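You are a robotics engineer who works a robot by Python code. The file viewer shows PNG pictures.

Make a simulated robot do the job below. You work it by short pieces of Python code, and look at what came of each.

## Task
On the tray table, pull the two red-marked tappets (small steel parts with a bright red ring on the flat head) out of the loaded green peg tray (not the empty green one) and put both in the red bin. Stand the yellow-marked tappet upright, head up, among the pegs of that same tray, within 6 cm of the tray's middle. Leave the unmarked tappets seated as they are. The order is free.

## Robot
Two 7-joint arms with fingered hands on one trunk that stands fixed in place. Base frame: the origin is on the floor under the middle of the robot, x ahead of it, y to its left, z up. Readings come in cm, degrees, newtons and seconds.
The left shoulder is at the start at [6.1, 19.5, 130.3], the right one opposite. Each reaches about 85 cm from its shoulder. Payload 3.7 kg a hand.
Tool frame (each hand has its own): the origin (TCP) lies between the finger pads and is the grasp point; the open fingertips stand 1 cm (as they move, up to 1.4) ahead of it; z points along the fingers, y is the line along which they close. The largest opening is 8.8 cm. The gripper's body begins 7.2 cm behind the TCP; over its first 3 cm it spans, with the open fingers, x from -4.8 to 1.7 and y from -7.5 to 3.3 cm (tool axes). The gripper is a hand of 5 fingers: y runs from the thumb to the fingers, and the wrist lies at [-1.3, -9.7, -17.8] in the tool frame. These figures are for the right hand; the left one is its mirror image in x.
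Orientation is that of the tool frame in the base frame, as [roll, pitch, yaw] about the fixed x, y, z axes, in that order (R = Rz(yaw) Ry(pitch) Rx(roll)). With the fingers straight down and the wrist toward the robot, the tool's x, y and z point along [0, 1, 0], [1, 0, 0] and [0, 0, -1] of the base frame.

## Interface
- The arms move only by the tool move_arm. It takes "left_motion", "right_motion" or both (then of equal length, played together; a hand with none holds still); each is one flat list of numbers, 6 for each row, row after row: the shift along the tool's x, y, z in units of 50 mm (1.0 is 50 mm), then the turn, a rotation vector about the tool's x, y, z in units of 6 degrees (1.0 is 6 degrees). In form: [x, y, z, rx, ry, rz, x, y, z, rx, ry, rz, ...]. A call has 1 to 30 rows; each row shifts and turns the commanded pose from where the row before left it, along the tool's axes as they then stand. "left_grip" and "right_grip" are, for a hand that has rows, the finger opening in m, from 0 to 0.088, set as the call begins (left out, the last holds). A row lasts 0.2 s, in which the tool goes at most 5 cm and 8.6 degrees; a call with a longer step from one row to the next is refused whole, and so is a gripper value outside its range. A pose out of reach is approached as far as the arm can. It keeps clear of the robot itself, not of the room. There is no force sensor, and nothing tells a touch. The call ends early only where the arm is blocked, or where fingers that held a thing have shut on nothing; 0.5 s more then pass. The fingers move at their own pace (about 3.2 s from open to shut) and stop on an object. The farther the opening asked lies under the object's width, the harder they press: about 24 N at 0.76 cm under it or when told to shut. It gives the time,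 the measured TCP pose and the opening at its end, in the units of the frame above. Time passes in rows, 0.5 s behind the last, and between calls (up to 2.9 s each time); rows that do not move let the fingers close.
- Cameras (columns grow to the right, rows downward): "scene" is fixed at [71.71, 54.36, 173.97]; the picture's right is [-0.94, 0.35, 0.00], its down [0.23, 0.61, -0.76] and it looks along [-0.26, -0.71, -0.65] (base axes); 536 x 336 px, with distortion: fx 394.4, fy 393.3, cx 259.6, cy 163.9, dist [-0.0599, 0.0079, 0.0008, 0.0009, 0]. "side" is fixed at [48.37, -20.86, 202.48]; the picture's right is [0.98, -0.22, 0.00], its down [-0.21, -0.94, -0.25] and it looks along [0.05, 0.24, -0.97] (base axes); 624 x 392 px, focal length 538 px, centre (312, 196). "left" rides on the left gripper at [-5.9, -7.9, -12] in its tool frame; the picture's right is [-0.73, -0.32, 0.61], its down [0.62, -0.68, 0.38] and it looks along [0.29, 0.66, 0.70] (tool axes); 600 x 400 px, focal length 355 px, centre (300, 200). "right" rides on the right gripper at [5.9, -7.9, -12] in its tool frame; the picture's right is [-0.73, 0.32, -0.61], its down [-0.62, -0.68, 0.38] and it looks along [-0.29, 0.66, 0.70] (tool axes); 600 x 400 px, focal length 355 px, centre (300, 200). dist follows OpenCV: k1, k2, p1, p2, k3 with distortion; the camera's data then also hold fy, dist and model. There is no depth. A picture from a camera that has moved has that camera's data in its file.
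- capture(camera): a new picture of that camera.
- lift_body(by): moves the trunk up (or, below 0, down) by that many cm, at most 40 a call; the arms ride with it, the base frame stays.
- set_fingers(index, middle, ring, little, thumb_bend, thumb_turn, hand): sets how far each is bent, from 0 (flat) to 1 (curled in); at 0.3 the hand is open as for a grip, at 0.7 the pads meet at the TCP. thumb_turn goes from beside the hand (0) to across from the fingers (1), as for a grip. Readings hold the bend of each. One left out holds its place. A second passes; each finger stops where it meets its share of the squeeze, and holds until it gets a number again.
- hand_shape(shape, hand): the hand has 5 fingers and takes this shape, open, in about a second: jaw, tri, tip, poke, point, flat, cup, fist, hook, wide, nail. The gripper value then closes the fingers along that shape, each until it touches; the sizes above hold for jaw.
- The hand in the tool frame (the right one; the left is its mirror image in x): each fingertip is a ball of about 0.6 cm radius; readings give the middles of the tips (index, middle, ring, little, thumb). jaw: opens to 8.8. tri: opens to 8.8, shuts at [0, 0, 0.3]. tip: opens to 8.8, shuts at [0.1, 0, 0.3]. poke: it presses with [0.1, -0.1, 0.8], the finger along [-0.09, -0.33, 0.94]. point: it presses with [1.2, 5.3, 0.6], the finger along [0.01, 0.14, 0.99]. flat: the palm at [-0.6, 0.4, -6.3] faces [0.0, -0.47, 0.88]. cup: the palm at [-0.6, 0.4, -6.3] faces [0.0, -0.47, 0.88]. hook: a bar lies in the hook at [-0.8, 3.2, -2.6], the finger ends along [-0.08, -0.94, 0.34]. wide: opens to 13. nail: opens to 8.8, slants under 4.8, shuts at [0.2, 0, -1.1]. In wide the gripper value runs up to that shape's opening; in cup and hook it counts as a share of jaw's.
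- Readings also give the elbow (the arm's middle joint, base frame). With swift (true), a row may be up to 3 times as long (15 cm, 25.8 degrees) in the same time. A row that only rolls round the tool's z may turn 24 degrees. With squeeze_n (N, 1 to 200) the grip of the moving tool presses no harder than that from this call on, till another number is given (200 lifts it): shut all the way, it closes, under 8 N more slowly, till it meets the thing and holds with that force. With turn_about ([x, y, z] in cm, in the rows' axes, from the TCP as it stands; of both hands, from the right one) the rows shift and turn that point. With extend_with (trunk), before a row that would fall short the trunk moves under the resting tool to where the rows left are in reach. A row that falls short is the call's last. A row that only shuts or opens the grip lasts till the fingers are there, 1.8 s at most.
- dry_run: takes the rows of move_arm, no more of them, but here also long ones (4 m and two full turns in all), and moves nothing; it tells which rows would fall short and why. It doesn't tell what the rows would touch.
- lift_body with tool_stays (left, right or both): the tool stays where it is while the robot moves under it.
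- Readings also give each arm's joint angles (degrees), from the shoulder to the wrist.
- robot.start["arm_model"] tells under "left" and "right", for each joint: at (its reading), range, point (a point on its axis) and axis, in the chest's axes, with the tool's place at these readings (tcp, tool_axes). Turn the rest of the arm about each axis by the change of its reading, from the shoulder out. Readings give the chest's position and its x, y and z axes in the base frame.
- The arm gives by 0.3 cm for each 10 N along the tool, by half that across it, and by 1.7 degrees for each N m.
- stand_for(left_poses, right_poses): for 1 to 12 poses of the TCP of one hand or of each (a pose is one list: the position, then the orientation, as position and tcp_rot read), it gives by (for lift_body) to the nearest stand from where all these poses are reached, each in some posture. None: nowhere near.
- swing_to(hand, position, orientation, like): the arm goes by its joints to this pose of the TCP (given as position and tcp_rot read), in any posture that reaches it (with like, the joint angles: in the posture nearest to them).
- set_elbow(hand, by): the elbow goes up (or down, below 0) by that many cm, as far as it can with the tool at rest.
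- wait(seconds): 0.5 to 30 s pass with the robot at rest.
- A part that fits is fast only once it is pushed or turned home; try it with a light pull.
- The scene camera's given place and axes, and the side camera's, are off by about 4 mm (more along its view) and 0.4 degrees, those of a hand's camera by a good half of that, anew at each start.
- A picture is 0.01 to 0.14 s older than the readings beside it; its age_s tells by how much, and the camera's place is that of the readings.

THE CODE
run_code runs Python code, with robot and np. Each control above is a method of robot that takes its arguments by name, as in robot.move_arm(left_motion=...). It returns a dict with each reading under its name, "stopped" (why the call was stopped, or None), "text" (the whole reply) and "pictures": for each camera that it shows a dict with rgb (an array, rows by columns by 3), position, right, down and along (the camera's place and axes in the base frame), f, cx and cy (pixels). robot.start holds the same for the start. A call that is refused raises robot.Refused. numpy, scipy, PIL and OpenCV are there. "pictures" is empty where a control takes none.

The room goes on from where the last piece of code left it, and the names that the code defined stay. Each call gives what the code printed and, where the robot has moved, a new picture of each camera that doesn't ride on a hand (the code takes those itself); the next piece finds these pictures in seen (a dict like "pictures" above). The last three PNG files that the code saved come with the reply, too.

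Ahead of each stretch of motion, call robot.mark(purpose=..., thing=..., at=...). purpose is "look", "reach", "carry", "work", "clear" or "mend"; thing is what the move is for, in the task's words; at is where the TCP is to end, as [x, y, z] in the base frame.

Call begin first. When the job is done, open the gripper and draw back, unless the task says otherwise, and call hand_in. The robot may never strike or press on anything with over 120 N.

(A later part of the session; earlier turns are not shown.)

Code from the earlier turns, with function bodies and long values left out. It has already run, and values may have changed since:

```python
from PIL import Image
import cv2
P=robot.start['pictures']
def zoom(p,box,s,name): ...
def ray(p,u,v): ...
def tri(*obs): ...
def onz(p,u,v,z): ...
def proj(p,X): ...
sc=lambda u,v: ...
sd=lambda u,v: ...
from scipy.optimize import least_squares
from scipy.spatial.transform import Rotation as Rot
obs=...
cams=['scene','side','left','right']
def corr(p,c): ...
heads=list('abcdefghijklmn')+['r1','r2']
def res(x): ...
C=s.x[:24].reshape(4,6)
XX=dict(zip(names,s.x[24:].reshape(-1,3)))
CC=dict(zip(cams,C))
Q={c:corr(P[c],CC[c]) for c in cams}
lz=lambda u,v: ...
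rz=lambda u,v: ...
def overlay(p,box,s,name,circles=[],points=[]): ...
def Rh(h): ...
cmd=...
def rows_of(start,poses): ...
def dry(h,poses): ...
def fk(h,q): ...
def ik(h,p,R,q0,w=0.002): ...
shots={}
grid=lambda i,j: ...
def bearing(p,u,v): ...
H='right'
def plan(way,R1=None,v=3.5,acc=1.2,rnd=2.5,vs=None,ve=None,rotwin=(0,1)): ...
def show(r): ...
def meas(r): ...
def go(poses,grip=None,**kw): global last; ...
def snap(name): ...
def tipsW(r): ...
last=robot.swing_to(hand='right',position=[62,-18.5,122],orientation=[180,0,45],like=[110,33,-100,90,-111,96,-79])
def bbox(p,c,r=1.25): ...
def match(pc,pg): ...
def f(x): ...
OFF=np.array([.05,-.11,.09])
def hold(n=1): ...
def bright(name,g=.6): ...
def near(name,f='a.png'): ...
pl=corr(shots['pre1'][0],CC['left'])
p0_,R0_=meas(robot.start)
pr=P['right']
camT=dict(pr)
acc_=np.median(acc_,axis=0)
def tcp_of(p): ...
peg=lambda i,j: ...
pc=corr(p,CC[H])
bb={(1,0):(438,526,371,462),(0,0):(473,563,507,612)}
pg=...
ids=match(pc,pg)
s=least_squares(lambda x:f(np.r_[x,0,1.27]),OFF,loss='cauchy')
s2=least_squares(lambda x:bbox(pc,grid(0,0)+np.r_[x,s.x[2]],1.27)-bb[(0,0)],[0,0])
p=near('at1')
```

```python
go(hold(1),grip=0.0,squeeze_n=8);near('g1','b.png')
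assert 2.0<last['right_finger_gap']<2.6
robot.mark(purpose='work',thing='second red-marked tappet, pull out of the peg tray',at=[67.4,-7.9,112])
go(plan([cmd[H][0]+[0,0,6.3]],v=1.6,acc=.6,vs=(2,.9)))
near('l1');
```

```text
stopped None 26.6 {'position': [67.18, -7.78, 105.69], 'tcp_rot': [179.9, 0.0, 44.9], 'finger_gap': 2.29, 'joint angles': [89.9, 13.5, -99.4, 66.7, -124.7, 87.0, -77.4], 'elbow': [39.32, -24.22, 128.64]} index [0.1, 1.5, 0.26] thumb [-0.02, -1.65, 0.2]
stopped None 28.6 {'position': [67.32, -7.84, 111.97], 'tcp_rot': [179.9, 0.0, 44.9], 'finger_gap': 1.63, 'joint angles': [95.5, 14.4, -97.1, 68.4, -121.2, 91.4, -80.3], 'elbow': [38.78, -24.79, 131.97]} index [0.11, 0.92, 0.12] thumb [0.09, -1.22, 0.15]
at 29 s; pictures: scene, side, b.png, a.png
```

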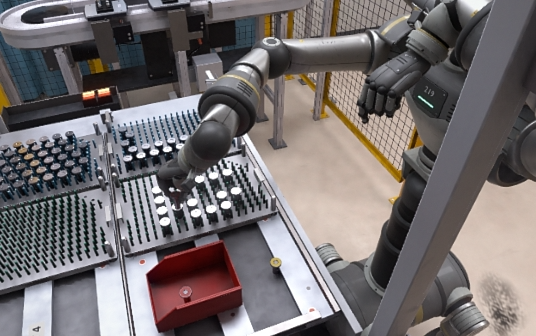

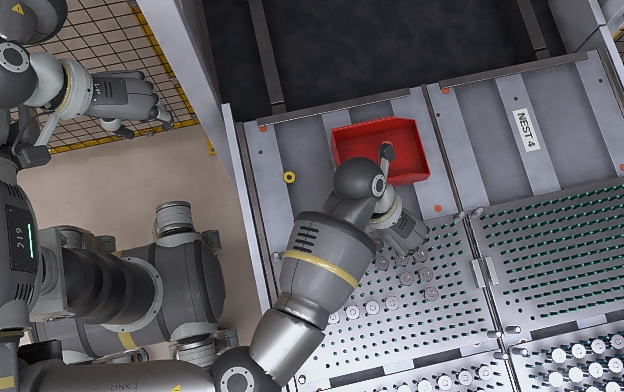

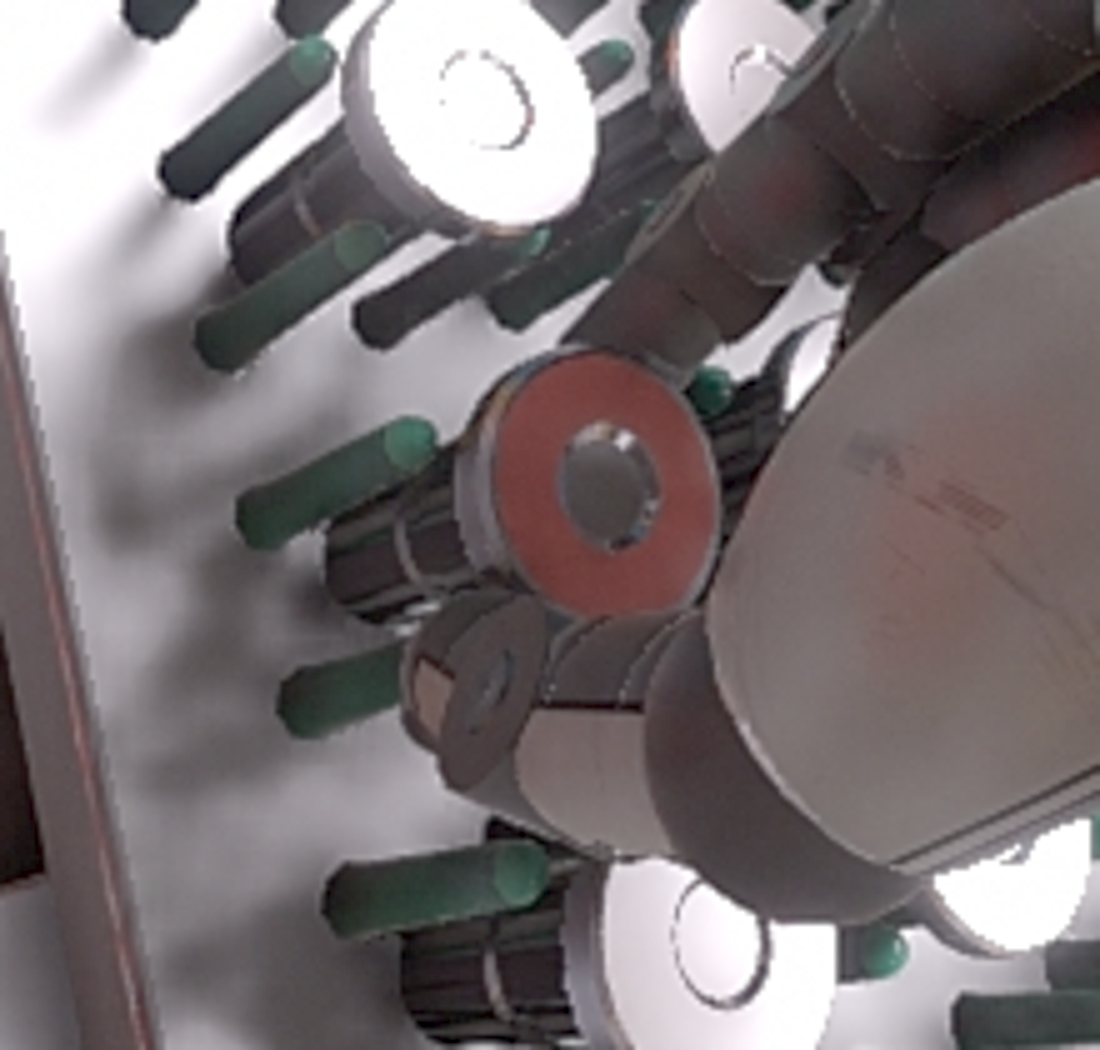

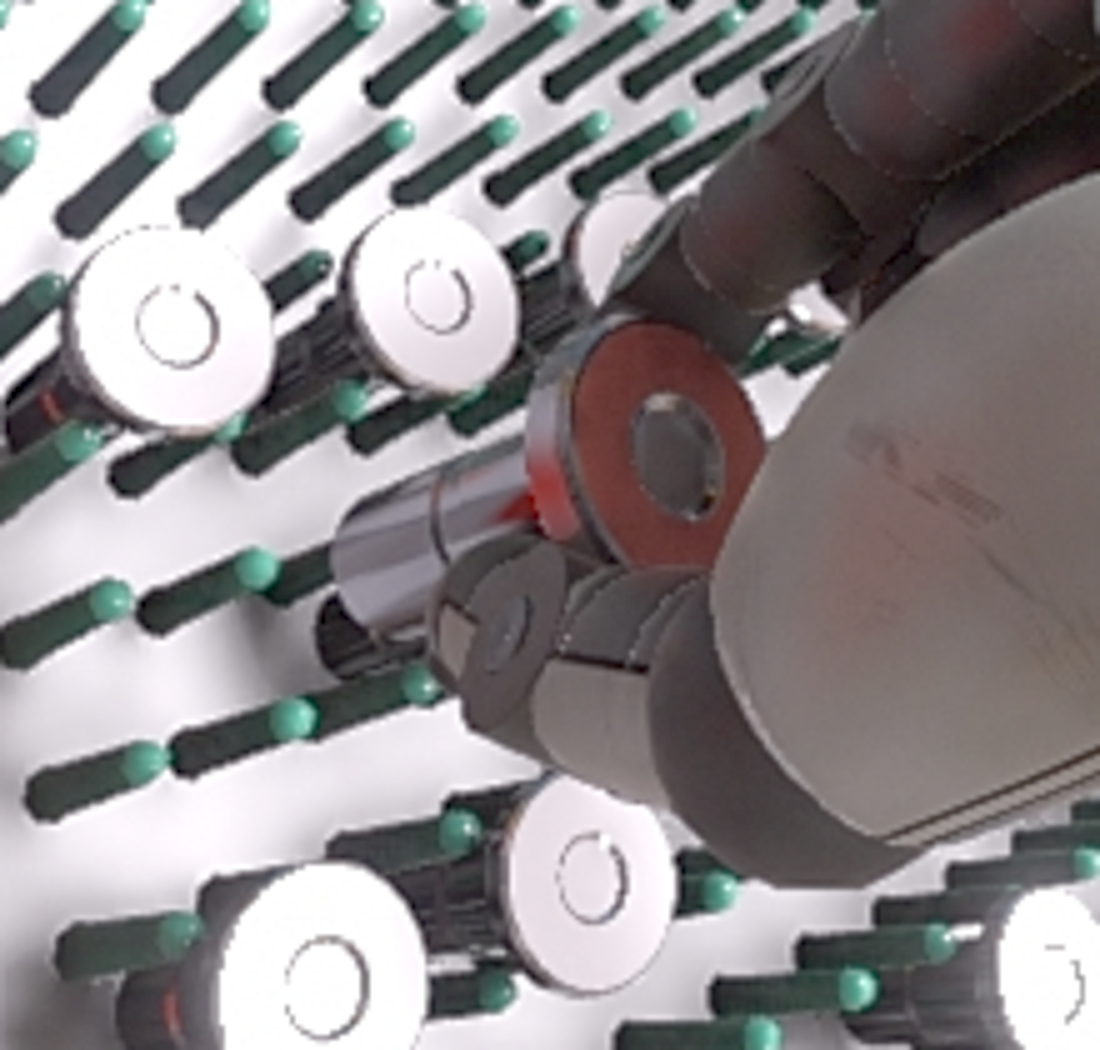

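```python
p=near('l1b')
print(np.abs(p['rgb'][230:300,230:330].astype(float)-shots['l1'][0]['rgb'][230:300,230:330]).mean())
cT=corr(camT,CC[H])
def circ(c,ax,r,n=200):
    ax=ax/np.linalg.norm(ax);a=np.cross(ax,[0,1,0]);a/=np.linalg.norm(a);b=np.cross(ax,a)
    t=np.linspace(0,2*np.pi,n);return c+r*(np.outer(np.cos(t),a)+np.outer(np.sin(t),b))
def dist_poly(U,pts):
    U=U.astype(np.float64);out=[]
    for q in pts:
        a=U[:-1];d=U[1:]-a;t=np.clip(((q-a)*d).sum(1)/(d*d).sum(1),0,1);e=np.linalg.norm(a+t[:,None]*d-q,axis=1);i=e.argmin()
        out.append(e[i]*np.sign(d[i,0]*(q-a[i])[1]-d[i,1]*(q-a[i])[0]))
    return np.array(out)
z5=lambda L:np.array(L)/5+170
def fitpose(ring,foot,rr=1.16,Ln=3.9,rs=.72,x0=[0,0,0,0,0]):
    def g(x):
        ax=np.array([x[3],x[4],1.]);ax/=np.linalg.norm(ax)
        return np.r_[dist_poly(proj(cT,circ(x[:3],ax,rr)),z5(ring)),dist_poly(proj(cT,circ(x[:3]+Ln*ax,ax,rs)),z5(foot))]
    s=least_squares(g,x0);x=s.x;ax=np.array([x[3],x[4],1.]);ax/=np.linalg.norm(ax)
    print('head',x[:3],'foot',x[:3]+Ln*ax,'tilt',np.degrees(np.arctan(x[3:])),'rms',np.sqrt(np.mean(s.fun**2)).round(2));return x[:3],x[:3]+Ln*ax
fitpose([(487,470),(505,398),(570,362),(640,387),(685,450),(700,520),(680,590),(520,568),(497,525)],[(311,580),(318,620),(345,652),(375,658)])
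fitpose([(574,425),(592,355),(650,322),(715,350),(760,425),(620,545),(588,490)],[(332,555),(340,600),(370,635),(400,645)],x0=[0,0,-.8,.1,0]);
```

```text
8.409857142857144
head [-0.28  0.29  0.29] foot [-0.28  0.22  4.19] tilt [-0.06 -1.  ] rms 0.2
head [-0.24  0.23 -0.95] foot [ 0.09 -0.11  2.92] tilt [ 4.83 -5.04] rms 0.21
at 29 s; pictures: a.png
```

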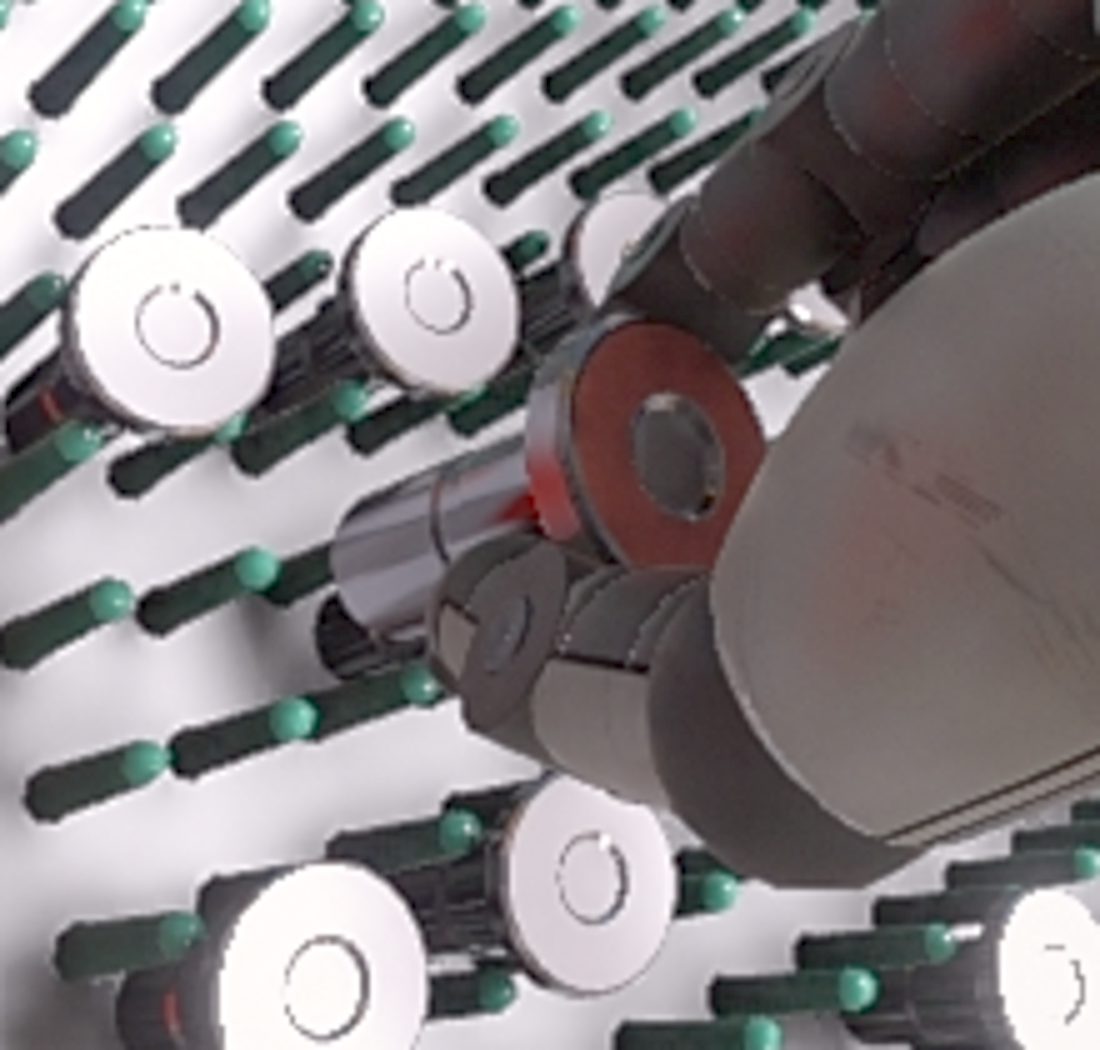

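```python
ps=plan([[65.6,10.6,112.3],[65.6,10.6,103.45]],Rh(-30),v=2.6,acc=.7,rnd=3.5,ve=(1,.8),rotwin=(0,.7))
d=dry(H,ps)
if 'every row' in d['text']:
    robot.mark(purpose='carry',thing='second red-marked tappet to the red bin',at=[65.6,10.6,103.45])
    go(ps);p=near('b1');zoom(p,(0,0,600,400),2,'b.png')
```

```text
right every row is in reach
right fingertips at the last pose, as now bent (base frame): [[66.5, 10.2, 103.2], [65.1, 10.1, 108.3], [64.2, 9.0, 108.9], [63.7, 8.1, 109.3], [64.6, 11.3, 103.2]] 

stopped None 32.0 {'position': [65.63, 10.7, 103.44], 'tcp_rot': [179.9, 0.0, 60.0], 'finger_gap': 1.65, 'joint angles': [84.4, -12.1, -95.8, 44.7, -129.9, 81.8, -87.1], 'elbow': [37.85, -9.2, 125.45]} index [0.11, 0.92, 0.12] thumb [0.09, -1.22, 0.15]
at 32 s; pictures: scene, side, a.png, b.png
```

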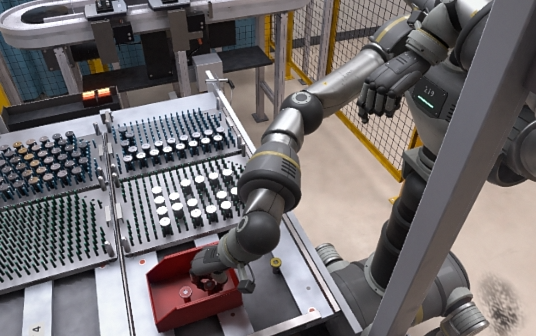

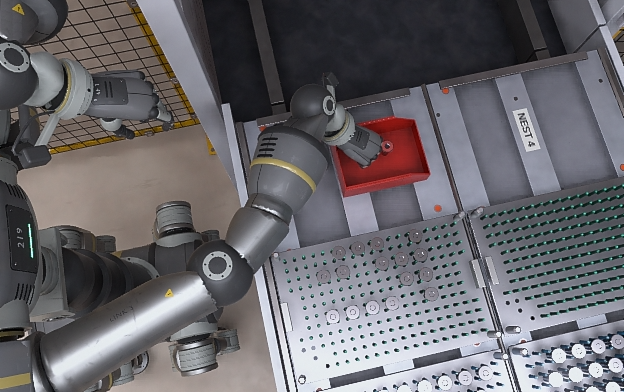

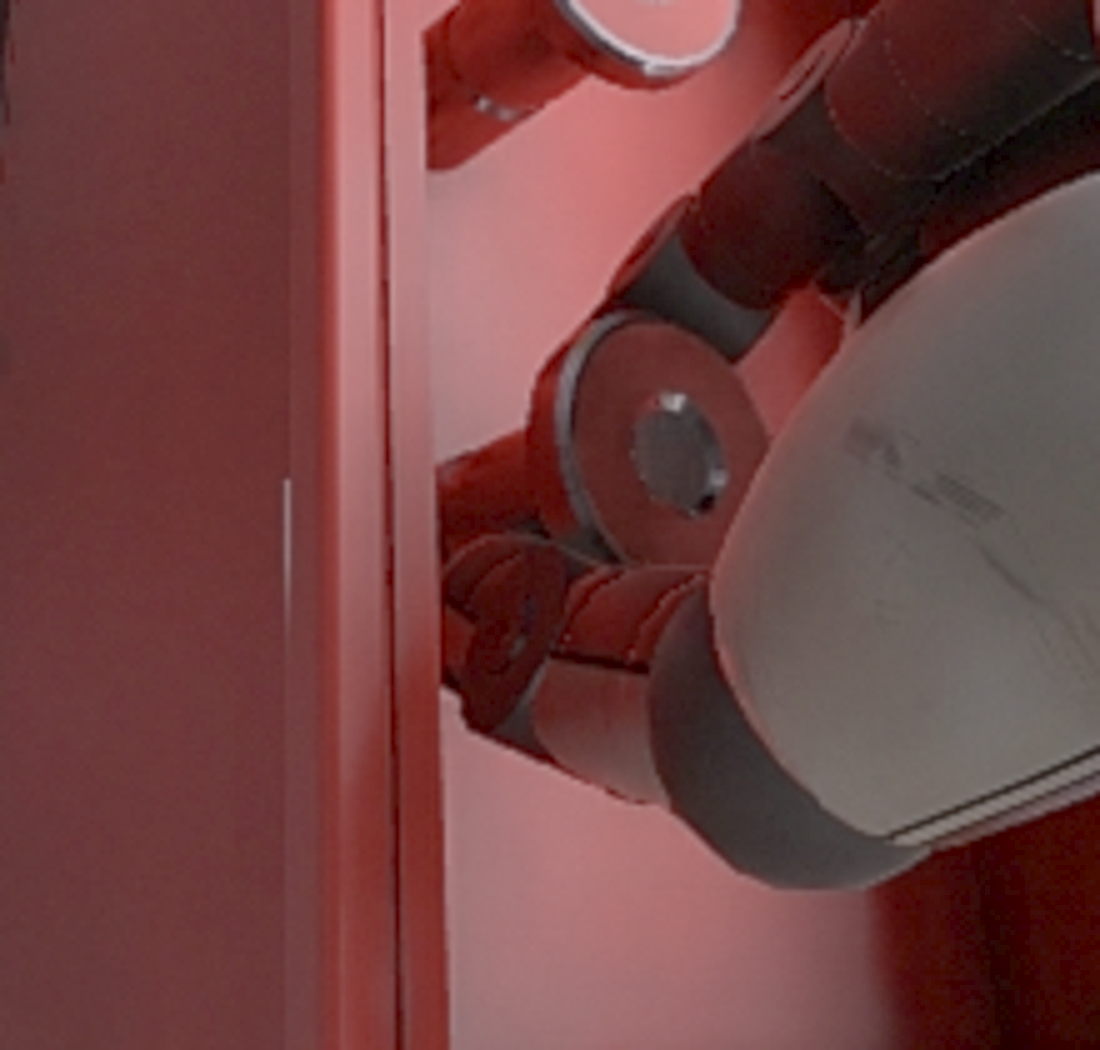

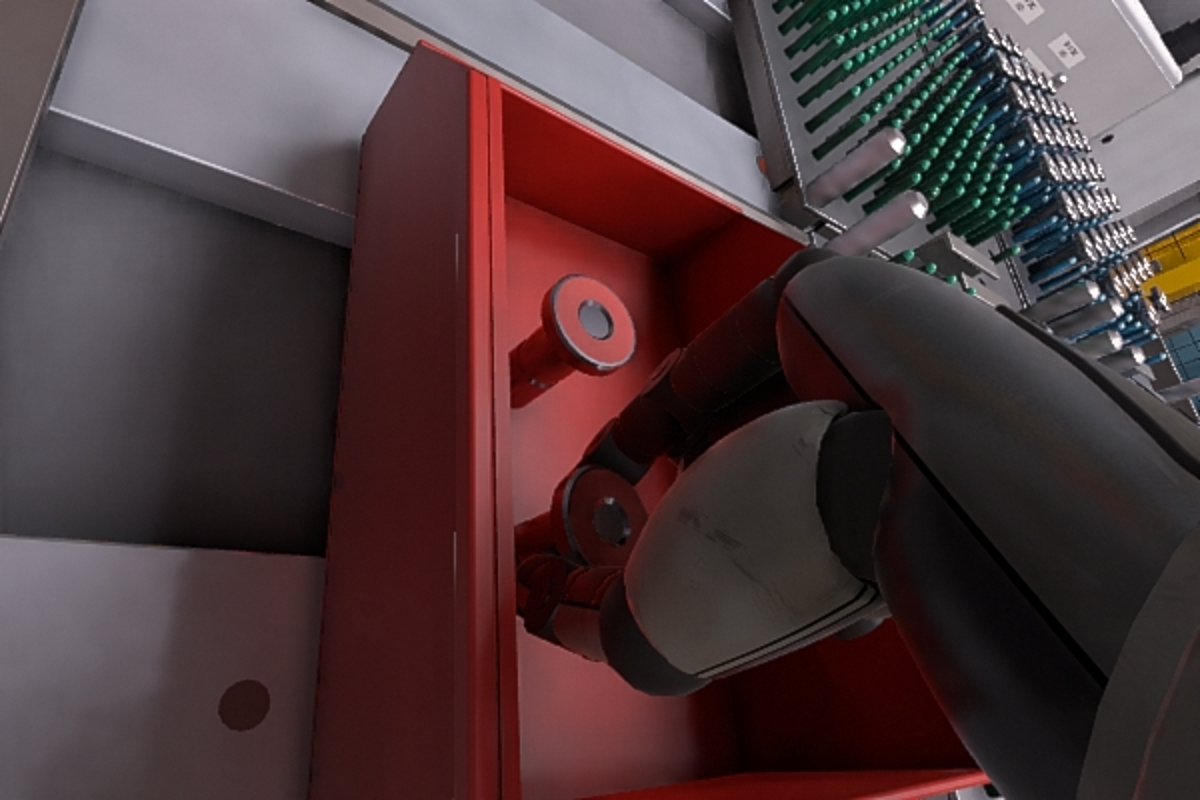

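```python
robot.mark(purpose='clear',thing='second red-marked tappet in the red bin',at=[65.6,10.6,103.45])
go(hold(2),grip=0.036);near('rel1','b.png')
assert last['right_finger_gap']>3.2
ps=plan([[65.6,10.6,110.8],[54,9.4,110.8],[50.9,9.05,107.5],[50.9,9.05,105.1]],Rh(0),v=2.6,acc=.8,rnd=2.8,vs=(1.5,1),rotwin=(.22,.9))
d=dry(H,ps)
if 'every row' in d['text']:
    robot.mark(purpose='reach',thing='yellow-marked tappet',at=[50.9,9.05,102.7])
    go(ps);p=snap('prey')
    overlay(corr(p,CC[H]),(0,0,600,400),2,'c.png',[(XX['yel']+OFF,1.27,(255,0,0))],[])
    zoom(p,(170,170,390,380),5,'a.png');bright('a.png')
```

```text
stopped None 33.9 {'position': [65.62, 10.7, 103.48], 'tcp_rot': [179.9, 0.0, 60.0], 'finger_gap': 3.51, 'joint angles': [84.4, -12.1, -95.8, 44.7, -129.9, 81.8, -87.1], 'elbow': [37.68, -9.59, 125.73]} index [-0.04, 2.54, 0.39] thumb [0.03, -2.32, 0.17]
right every row is in reach
right fingertips at the last pose, as now bent (base frame): [[53.4, 9.1, 104.7], [50.6, 8.3, 109.1], [50.3, 7.0, 109.8], [50.2, 6.1, 110.4], [48.5, 9.1, 104.9]] 

stopped None 37.2 {'position': [50.84, 9.03, 104.99], 'tcp_rot': [-180.0, -0.2, 90.0], 'finger_gap': 3.52, 'joint angles': [87.5, 10.5, -97.8, 101.8, -133.4, 85.0, -83.7], 'elbow': [38.81, -22.73, 127.15]} index [-0.01, 2.4, 0.44] thumb [0.03, -2.32, 0.17]
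at 37 s; pictures: scene, side, b.png, c.png, a.png
```

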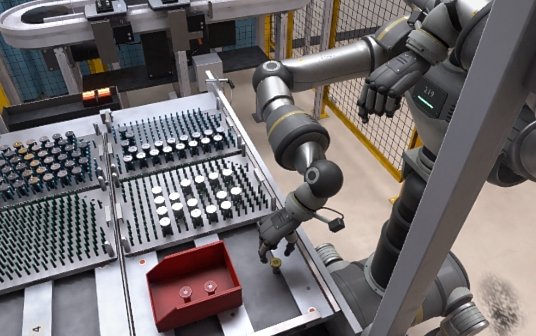

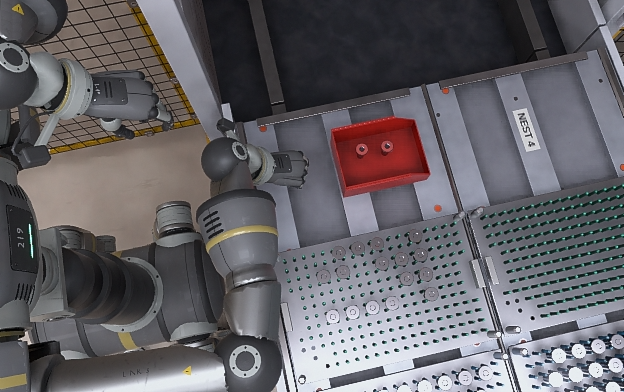

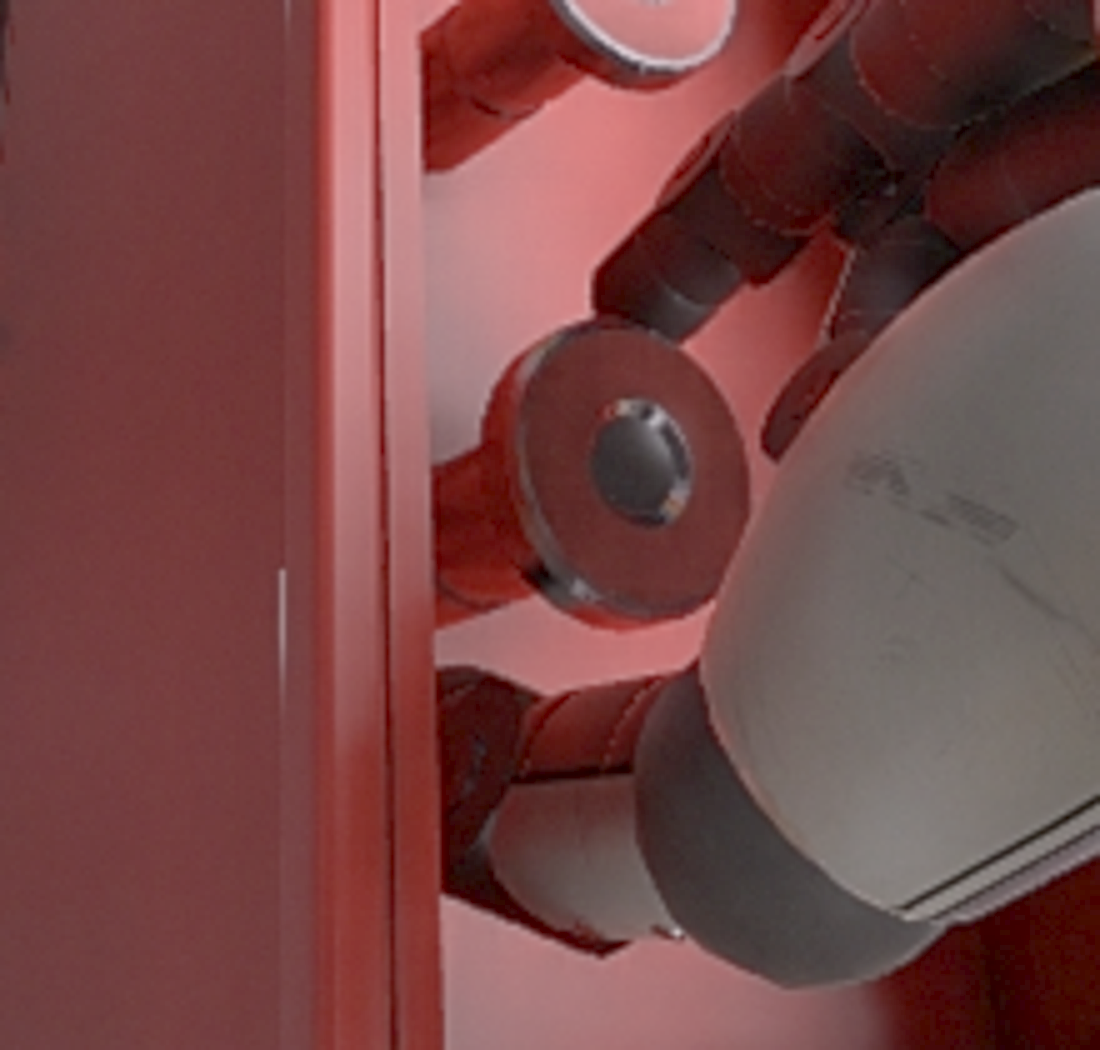

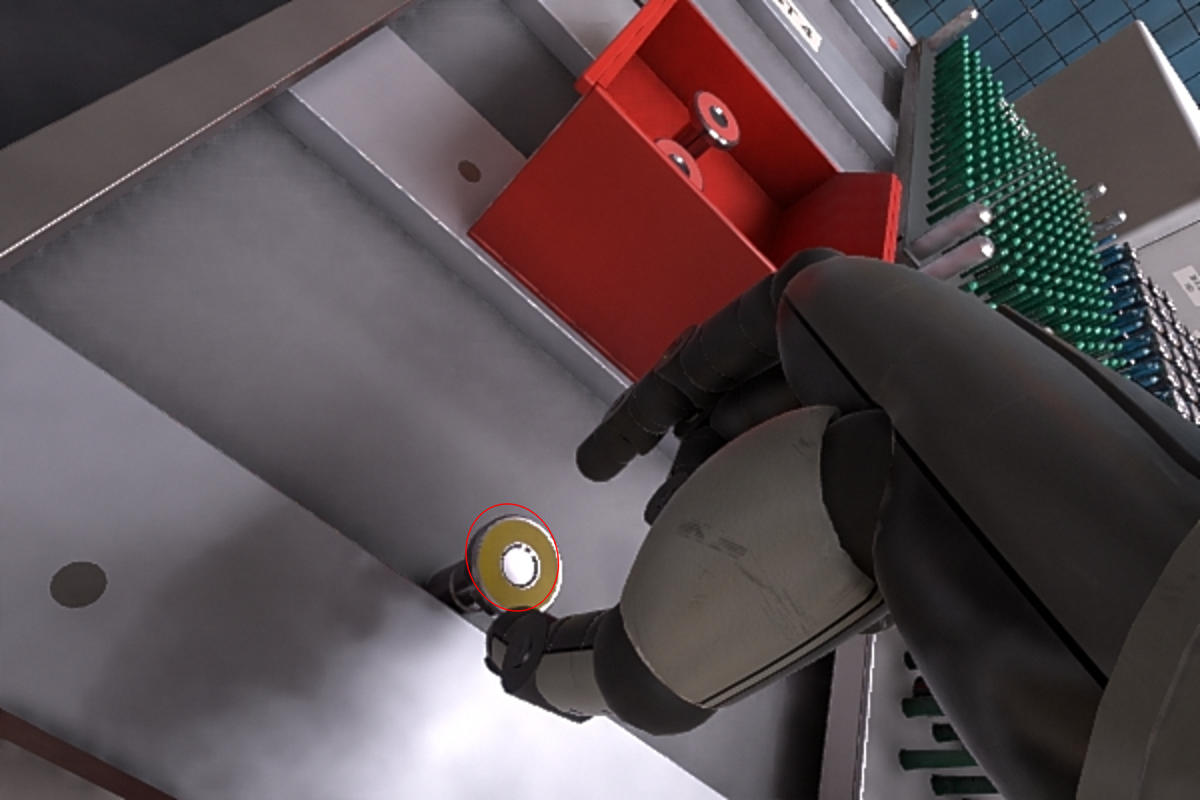

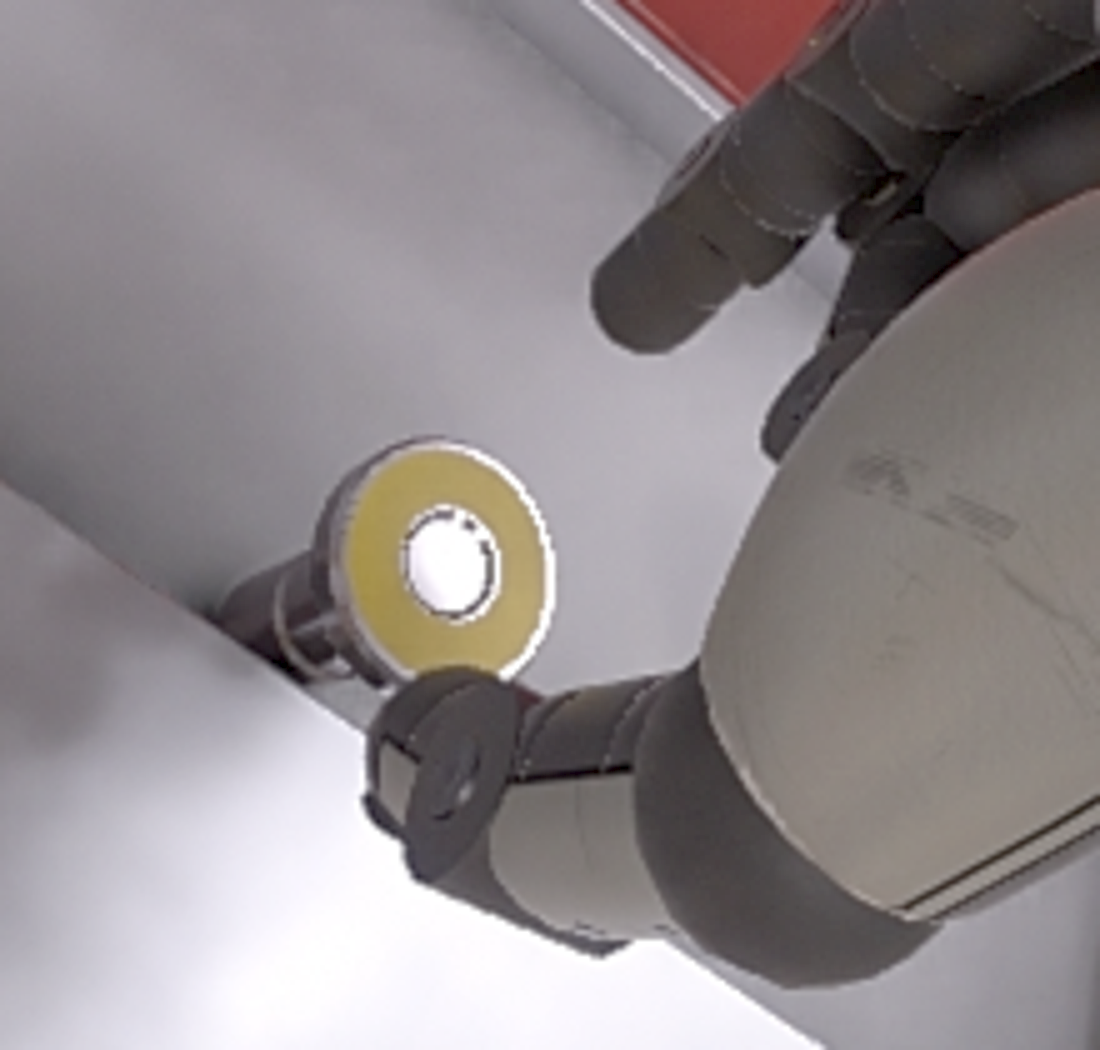

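```python
from scipy.ndimage import map_coordinates,gaussian_filter
def ringpts(p,c5,col,angs):
    im=p['rgb'].astype(float);S=im.sum(2)+30
    ch=(im[...,0]-im[...,1])/S if col=='r' else (im[...,1]-im[...,2])/S
    c=np.array(c5)/5+170;out=[]
    for a in np.radians(angs):
        r=np.arange(14,36,.1);d=np.array([np.cos(a),np.sin(a)]);U=c+r[:,None]*d
        v=map_coordinates(ch,[U[:,1]-.5,U[:,0]-.5],order=1);ref=np.median(v[5:35]);i=np.argmax((v<ref*.5)&(r>16.5))
        out.append(U[i])
    return np.array(out)
def fitring(U,rr,x0=[0,0,0]):
    s=least_squares(lambda x:dist_poly(proj(cT,circ(x,np.array([0,0,1.]),rr)),U),x0,loss='cauchy',f_scale=.3);return s.x,np.median(abs(s.fun)).round(2)
an=np.arange(135,400,4)
RP={'pre2':ringpts(shots['pre2'][0],(405,565),'r',an),'at2':ringpts(shots['at2'][0],(592,500),'r',an),'pre1r':ringpts(shots['pre1r'][0],(445,548),'r',an),'at1':ringpts(shots['at1'][0],(597,492),'r',an),'g2':ringpts(shots['g2'][0],(595,495),'r',an),'g1':ringpts(shots['g1'][0],(605,488),'r',an),'prey':ringpts(shots['prey'][0],(445,565),'y',an)}
for k,U in RP.items(): print(k,fitring(U,1.13,[0,0,2.5 if 'pre' in k else 0]))
# yellow by triangulation with earlier views
pcy=corr(shots['prey'][0],CC[H]);x,_=fitring(RP['prey'],1.13,[0,0,2.5]);uv=proj(cT,x)
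X,e=tri((pcy,*uv),(Q['left'],370+390/16,200+366/16),(Q['side'],250+157/4,100+309/4),(pl,772.5/2,498/2));print(X,e)
a,R=tcp_of(shots['prey'][0]);print(a,R.inv().apply(X-a))
print('tray-fit r2 in tool',tcp_of(shots['pre2'][0])[1].inv().apply(grid(0,3)+OFF-tcp_of(shots['pre2'][0])[0]))
```

```text
pre2 (array([ 0.06, -0.12,  2.64]), np.float64(0.07))
at2 (array([-0.03, -0.12, -0.21]), np.float64(0.15))
pre1r (array([-0.11,  0.15,  2.42]), np.float64(0.1))
at1 (array([ 0.03, -0.13, -0.35]), np.float64(0.1))
g2 (array([-0.11,  0.07, -0.02]), np.float64(0.19))
g1 (array([ 0.04, -0.09, -0.48]), np.float64(0.32))
prey (array([-0.46,  0.34,  3.04]), np.float64(0.09))
[ 50.61   9.06 102.82] [np.float64(0.12036843835147155), np.float64(0.10407625574833078), np.float64(0.11592967328156242), np.float64(0.038541345321997406)]
[ 50.69   9.04 104.98] [ 0.02 -0.09  2.17]
tray-fit r2 in tool [ 0.06 -0.14  2.77]
at 37 s; pictures: none, as the robot has not moved
```

```python
ims=[]
for n in ('pre2','pre1r','prey'):
    im=np.array(Image.fromarray(shots[n][0]['rgb']).crop((205,245,295,320)).resize((900,750),Image.BICUBIC))/255.
    Image.fromarray((im**.6*255).astype(np.uint8)).save(n+'.png')
```

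```text
at 37 s; pictures: pre2.png, pre1r.png, prey.png
```

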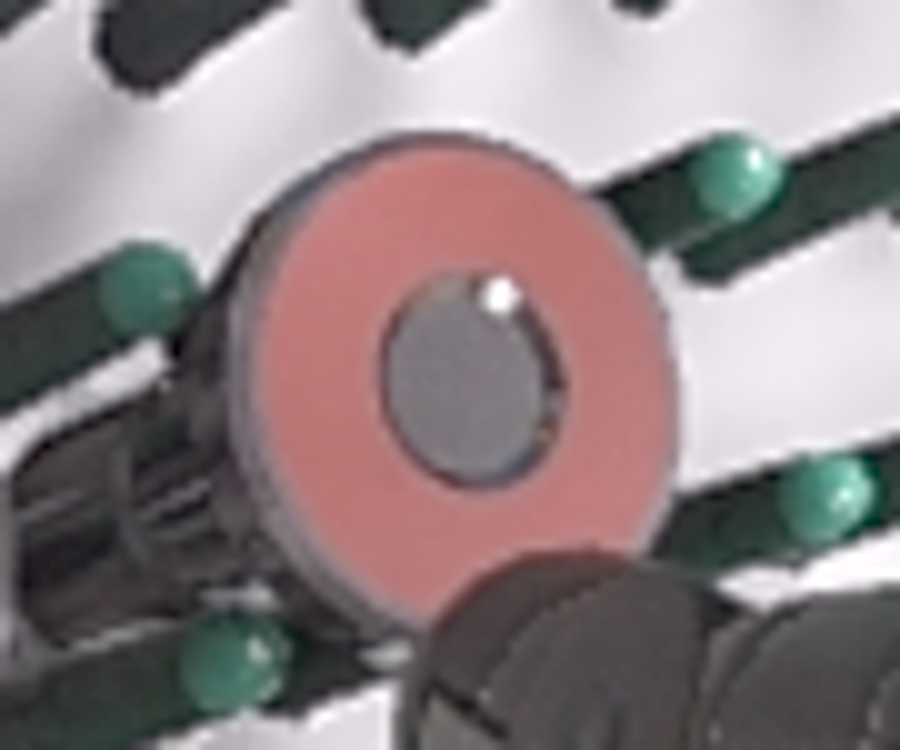

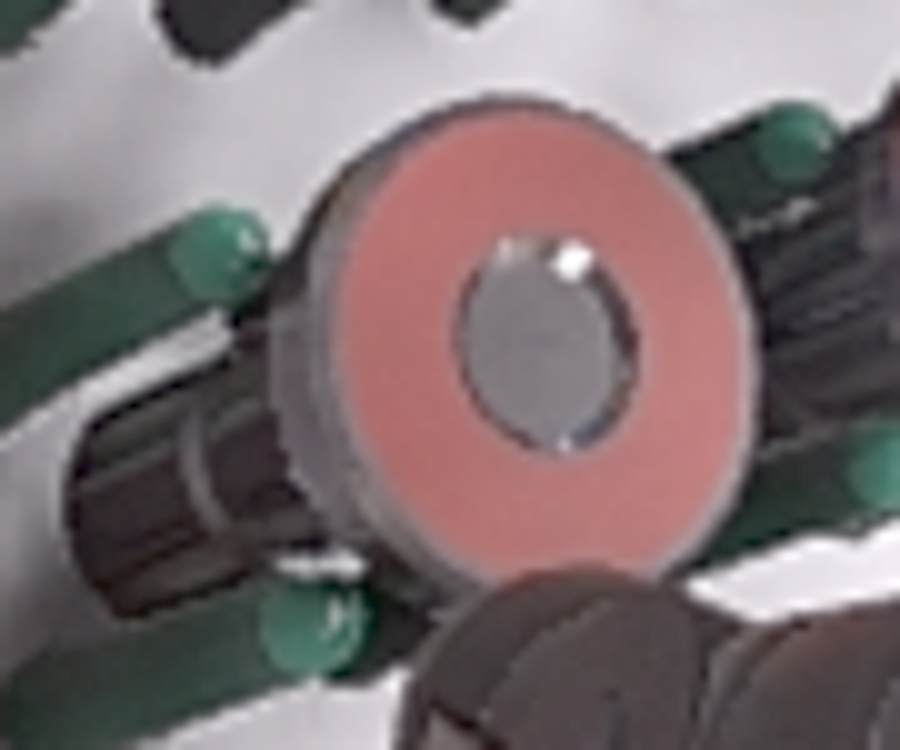

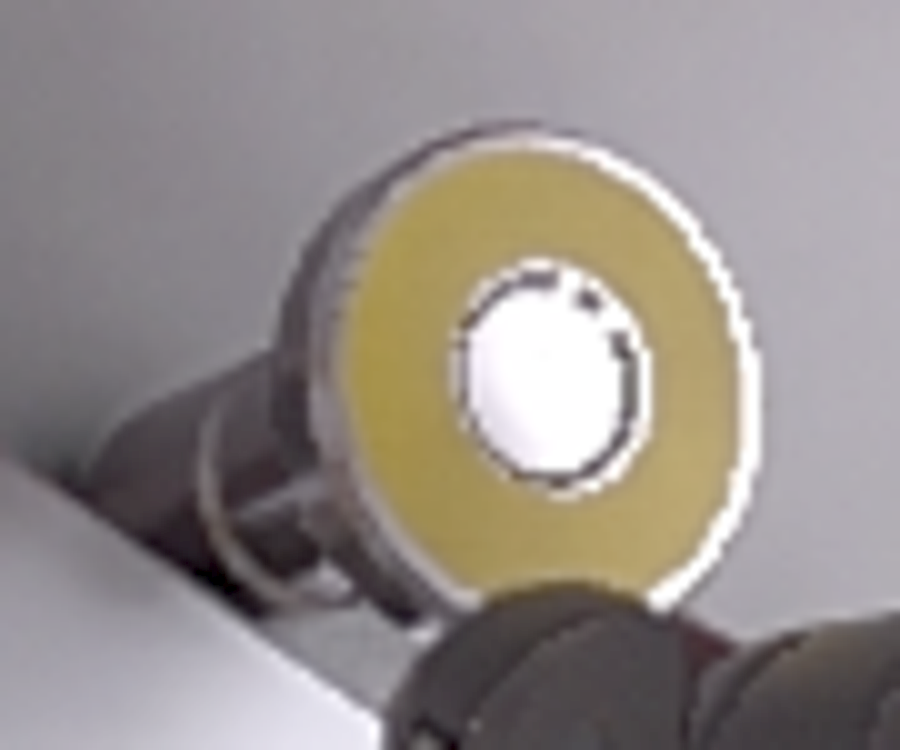

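```python
views={'scene':(P['scene'],'scene'),'side':(P['side'],'side'),'left':(P['left'],'left'),'right':(P['right'],'right'),'pre1':(shots['pre1'][0],'left'),'prey':(shots['prey'][0],'right'),'pre1r':(shots['pre1r'][0],'right'),'pre2':(shots['pre2'][0],'right'),'sw':(shots['sw'][0],'right'),'b1':(shots['b1'][0],'right')}
def centroid(p,u,v,r,mode):
    im=p['rgb'].astype(float);x0,y0=int(u-r),int(v-r);w=im[y0:y0+2*r+1,x0:x0+2*r+1]
    if mode=='y': m=w[...,1]-w[...,2]
    elif mode=='r': m=w[...,0]-w[...,1]
    else: m=np.median(np.r_[w[0].mean(1),w[-1].mean(1)])-w.mean(2)
    m=cv2.resize(m,None,fx=8,fy=8,interpolation=cv2.INTER_CUBIC);b=(m>.45*m.max()).astype(np.uint8)
    c=max(cv2.findContours(b,cv2.RETR_EXTERNAL,cv2.CHAIN_APPROX_NONE)[0],key=cv2.contourArea);e=cv2.fitEllipse(c)
    return x0+(e[0][0]+.5)/8,y0+(e[0][1]+.5)/8
ob=[o for o in obs if o[1] not in ('yel','hole','dot1','r1','r2')]
XX['hole2']=onz(corr(shots['prey'][0],CC['right']),469/2,171/2,100.25)
for k,mode,rad,vs_ in [('yel','y',1.7,['scene','side','left','pre1','prey']),('hole','d',1.0,['scene','side','left','pre1','prey']),('dot1','r',1.2,['scene','side','left','pre1','right','pre1r']),('r1','r',1.6,['scene','side','left','pre1','right']),('r2','r',1.6,['side','right','sw']),('hole2','d',.9,['scene','prey','b1'])]:
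    for vn in vs_:
        pp_,cn=views[vn];q_=corr(pp_,CC[cn]);uv=proj(q_,XX[k]);r=int(np.ceil(rad*pp_['f']/((XX[k]-q_['position'])@q_['along'])))+1
        u,v=centroid(pp_,*uv,r,mode)
        if vn=='scene':u-=.5;v-=.5
        if (k,vn)==('yel','prey'): u,v=proj(cT,fitring(RP['prey'],1.13,[0,0,2.5])[0])
        print(k,vn,np.array([u,v])-uv);ob.append((vn,k,u,v))
ob+=[('pre1r','r1',*proj(cT,fitring(RP['pre1r'],1.13,[0,0,2.5])[0])),('pre2','r2',*proj(cT,fitring(RP['pre2'],1.13,[0,0,2.5])[0])),('pre1r','post2',341/2,80/2),('prey','post2',987/2,247/2),('pre2','post4',631/2,166/2),('sw','post4',437/2,240/2)]
nm=list(XX);vn_=list(views)
def res2(x):
    C=x[:24].reshape(4,6);D=x[24:24+6*len(vn_)].reshape(-1,6);X=x[24+6*len(vn_):].reshape(-1,3)
    V={v:corr(views[v][0],C[cams.index(views[v][1])]+D[i]) for i,v in enumerate(vn_)};res2.V=V;res2.X=dict(zip(nm,X))
    r=[(proj(V[c],X[nm.index(k)])-[u,v])/(.25 if k in ('yel','hole','dot1','r1','r2','hole2') else .5 if k in heads else 1.2) for c,k,u,v in ob]
    r+=[C[i]/([.4,.4,.6,.4,.4,.4] if i<2 else [.22,.22,.3,.25,.25,.25]) for i in range(4)]+[D.ravel()/.08]
    z=np.array([X[nm.index(k),2] for k in heads]);r.append((z-z.mean())/.04)
    z=np.array([X[nm.index(k),2] for k in ('hole','hole2','dot1')]);r.append((z-z.mean())/.04)
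    return np.concatenate(r)
s=least_squares(res2,np.r_[C.ravel(),np.zeros(6*len(vn_)),np.array([XX[k] for k in nm]).ravel()],loss='soft_l1');res2(s.x)
print(s.x[:24].reshape(4,6),np.sqrt(np.mean(s.fun**2)))
B=np.array([cT[k] for k in ('right','down','along')]).T
for v,k in (('prey','yel'),('pre1r','r1'),('pre2','r2')):
    V=res2.V[v];A=np.array([V[a] for a in ('right','down','along')]).T
    print(k,res2.X[k],'in tool',cT['position']+B@A.T@(res2.X[k]-V['position']))
```

```text
yel scene [0.11 0.02]
yel side [-0.01  0.09]
yel left [-0.13 -0.07]
yel pre1 [ 0.01 -0.48]
yel prey [6.28 4.95]
hole scene [0.21 0.25]
hole side [-0.04 -0.06]
hole left [-0.08  0.07]
hole pre1 [ 0.09 -0.04]
hole prey [6.79 6.63]
dot1 scene [0.25 0.09]
dot1 side [0.19 0.06]
dot1 left [-0.04  0.04]
dot1 pre1 [-0.25 -0.61]
dot1 right [ 0.04 -0.08]
dot1 pre1r [ 3.23 -0.31]
r1 scene [0.24 0.1 ]
r1 side [-0.09  0.06]
r1 left [-0.21  0.01]
r1 pre1 [-0.36 -1.04]
r1 right [-0.01 -0.37]
r2 side [0.07 0.21]
r2 right [ 0.31 -0.25]
r2 sw [ 2.72 -0.12]
hole2 scene [-2.84 -5.09]
hole2 prey [0.39 0.36]
hole2 b1 [-4.22 -0.75]
[[ 0.26  0.18  0.53 -0.27  0.18  0.27]
 [ 0.07 -0.06 -0.3   0.16  0.02 -0.2 ]
 [-0.02 -0.08 -0.08  0.27 -0.02 -0.1 ]
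 [ 0.06 -0.03  0.29 -0.16  0.15 -0.12]] 1.641621731006203
yel [ 50.75   8.94 102.57] in tool [-0.18 -0.02  2.38]
r1 [ 67.29  -7.88 105.73] in tool [-0.08  0.1   2.33]
r2 [ 67.28 -18.73 105.73] in tool [ 0.04 -0.08  2.71]
at 37 s; pictures: none, as the robot has not moved
```

```python
go(plan([cmd[H][0]+[.08,-.21,-1.0],cmd[H][0]+[.08,-.21,-2.36]],v=1,acc=.5))
p=snap('aty')
def drawT(p,name,cs):
    box=(200,200,350,350);s_=7
    im=np.array(Image.fromarray(p['rgb']).crop(box).resize((150*s_,150*s_),Image.BICUBIC))/255.;im=(im**.6*255).astype(np.uint8)
    for c,r,col in cs:
        uv=(proj(cT,circ(np.array(c,float),np.array([0,0,1.]),r))-box[:2])*s_;cv2.polylines(im,[np.round(uv*16).astype(np.int32)],True,col,1,cv2.LINE_AA,4)
    Image.fromarray(im).save(name)
drawT(p,'a.png',[([.02,-.08,.02],1.13,(255,0,0))])
U=ringpts(p,(590,500),'y',an);print(fitring(U,1.13),fitring(U,1.10))
```

```text
stopped None 38.7 {'position': [50.84, 8.96, 102.53], 'tcp_rot': [-180.0, -0.2, 90.0], 'finger_gap': 3.52, 'joint angles': [85.5, 10.4, -99.8, 100.8, -135.9, 83.2, -82.8], 'elbow': [39.08, -22.52, 126.05]} index [-0.01, 2.4, 0.44] thumb [0.03, -2.32, 0.17]
(array([-0.05, -0.02,  0.02]), np.float64(0.17)) (array([ 0.1 , -0.23, -0.3 ]), np.float64(0.17))
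at 39 s; pictures: scene, side, a.png
```

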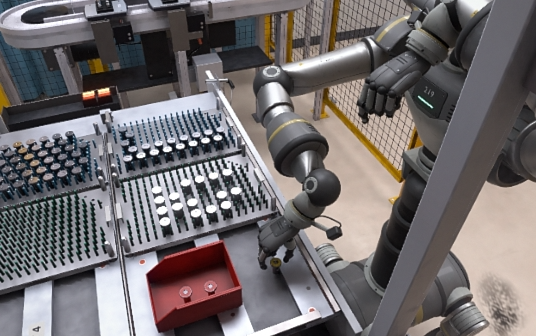

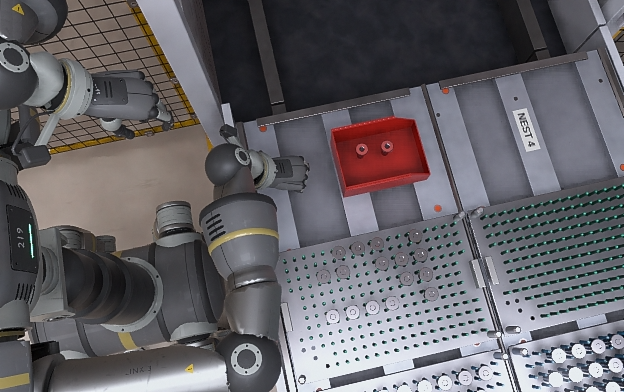

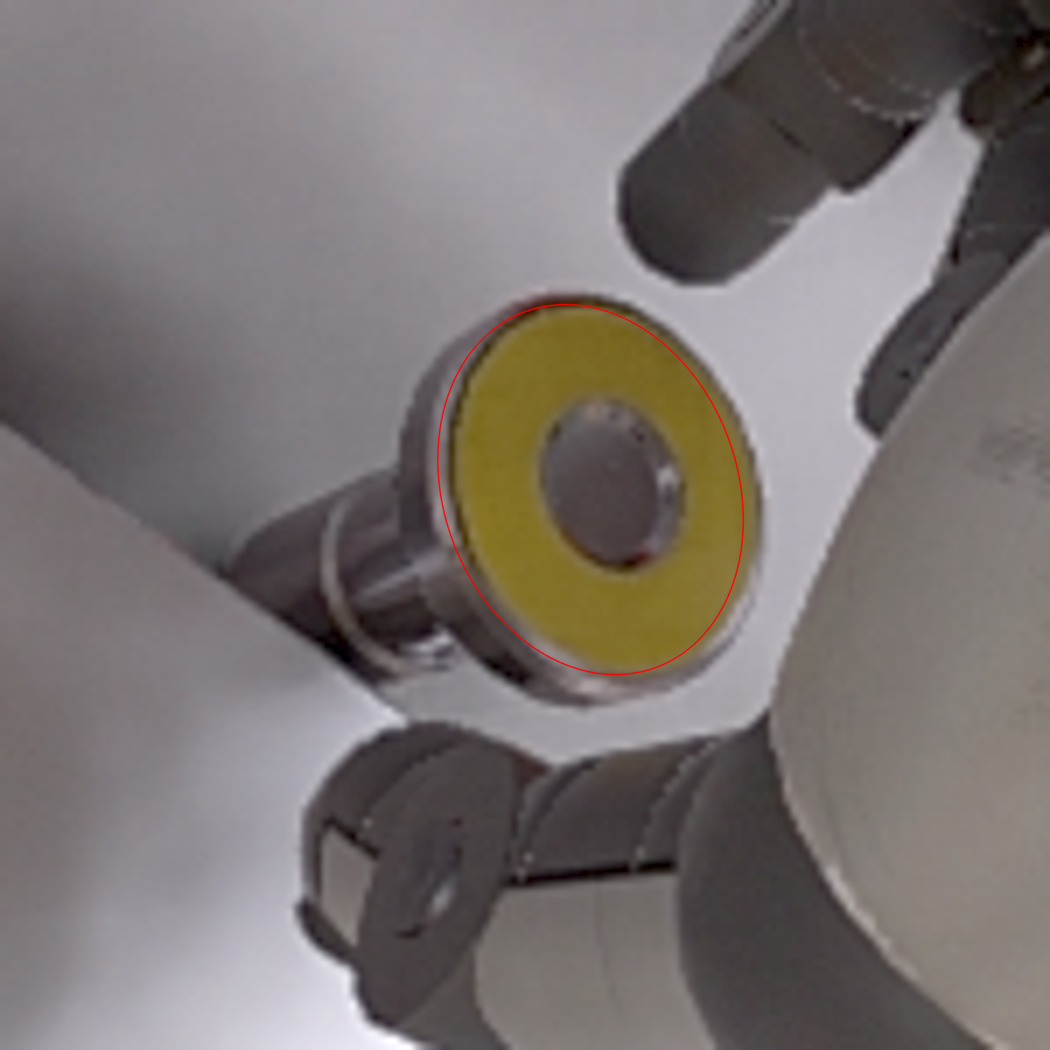

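```python
go(hold(1),grip=0.0,squeeze_n=5);p=snap('gy');drawT(p,'a.png',[([.02,-.08,.02],1.13,(255,0,0))])
```

```text
stopped None 40.0 {'position': [50.83, 8.91, 102.57], 'tcp_rot': [-180.0, -0.2, 90.0], 'finger_gap': 1.72, 'joint angles': [85.5, 10.5, -99.8, 100.9, -135.9, 83.3, -82.8], 'elbow': [39.15, -22.43, 125.87]} index [0.0, 1.39, 0.42] thumb [-0.13, -1.91, 0.38]
at 40 s; pictures: scene, side, a.png
```

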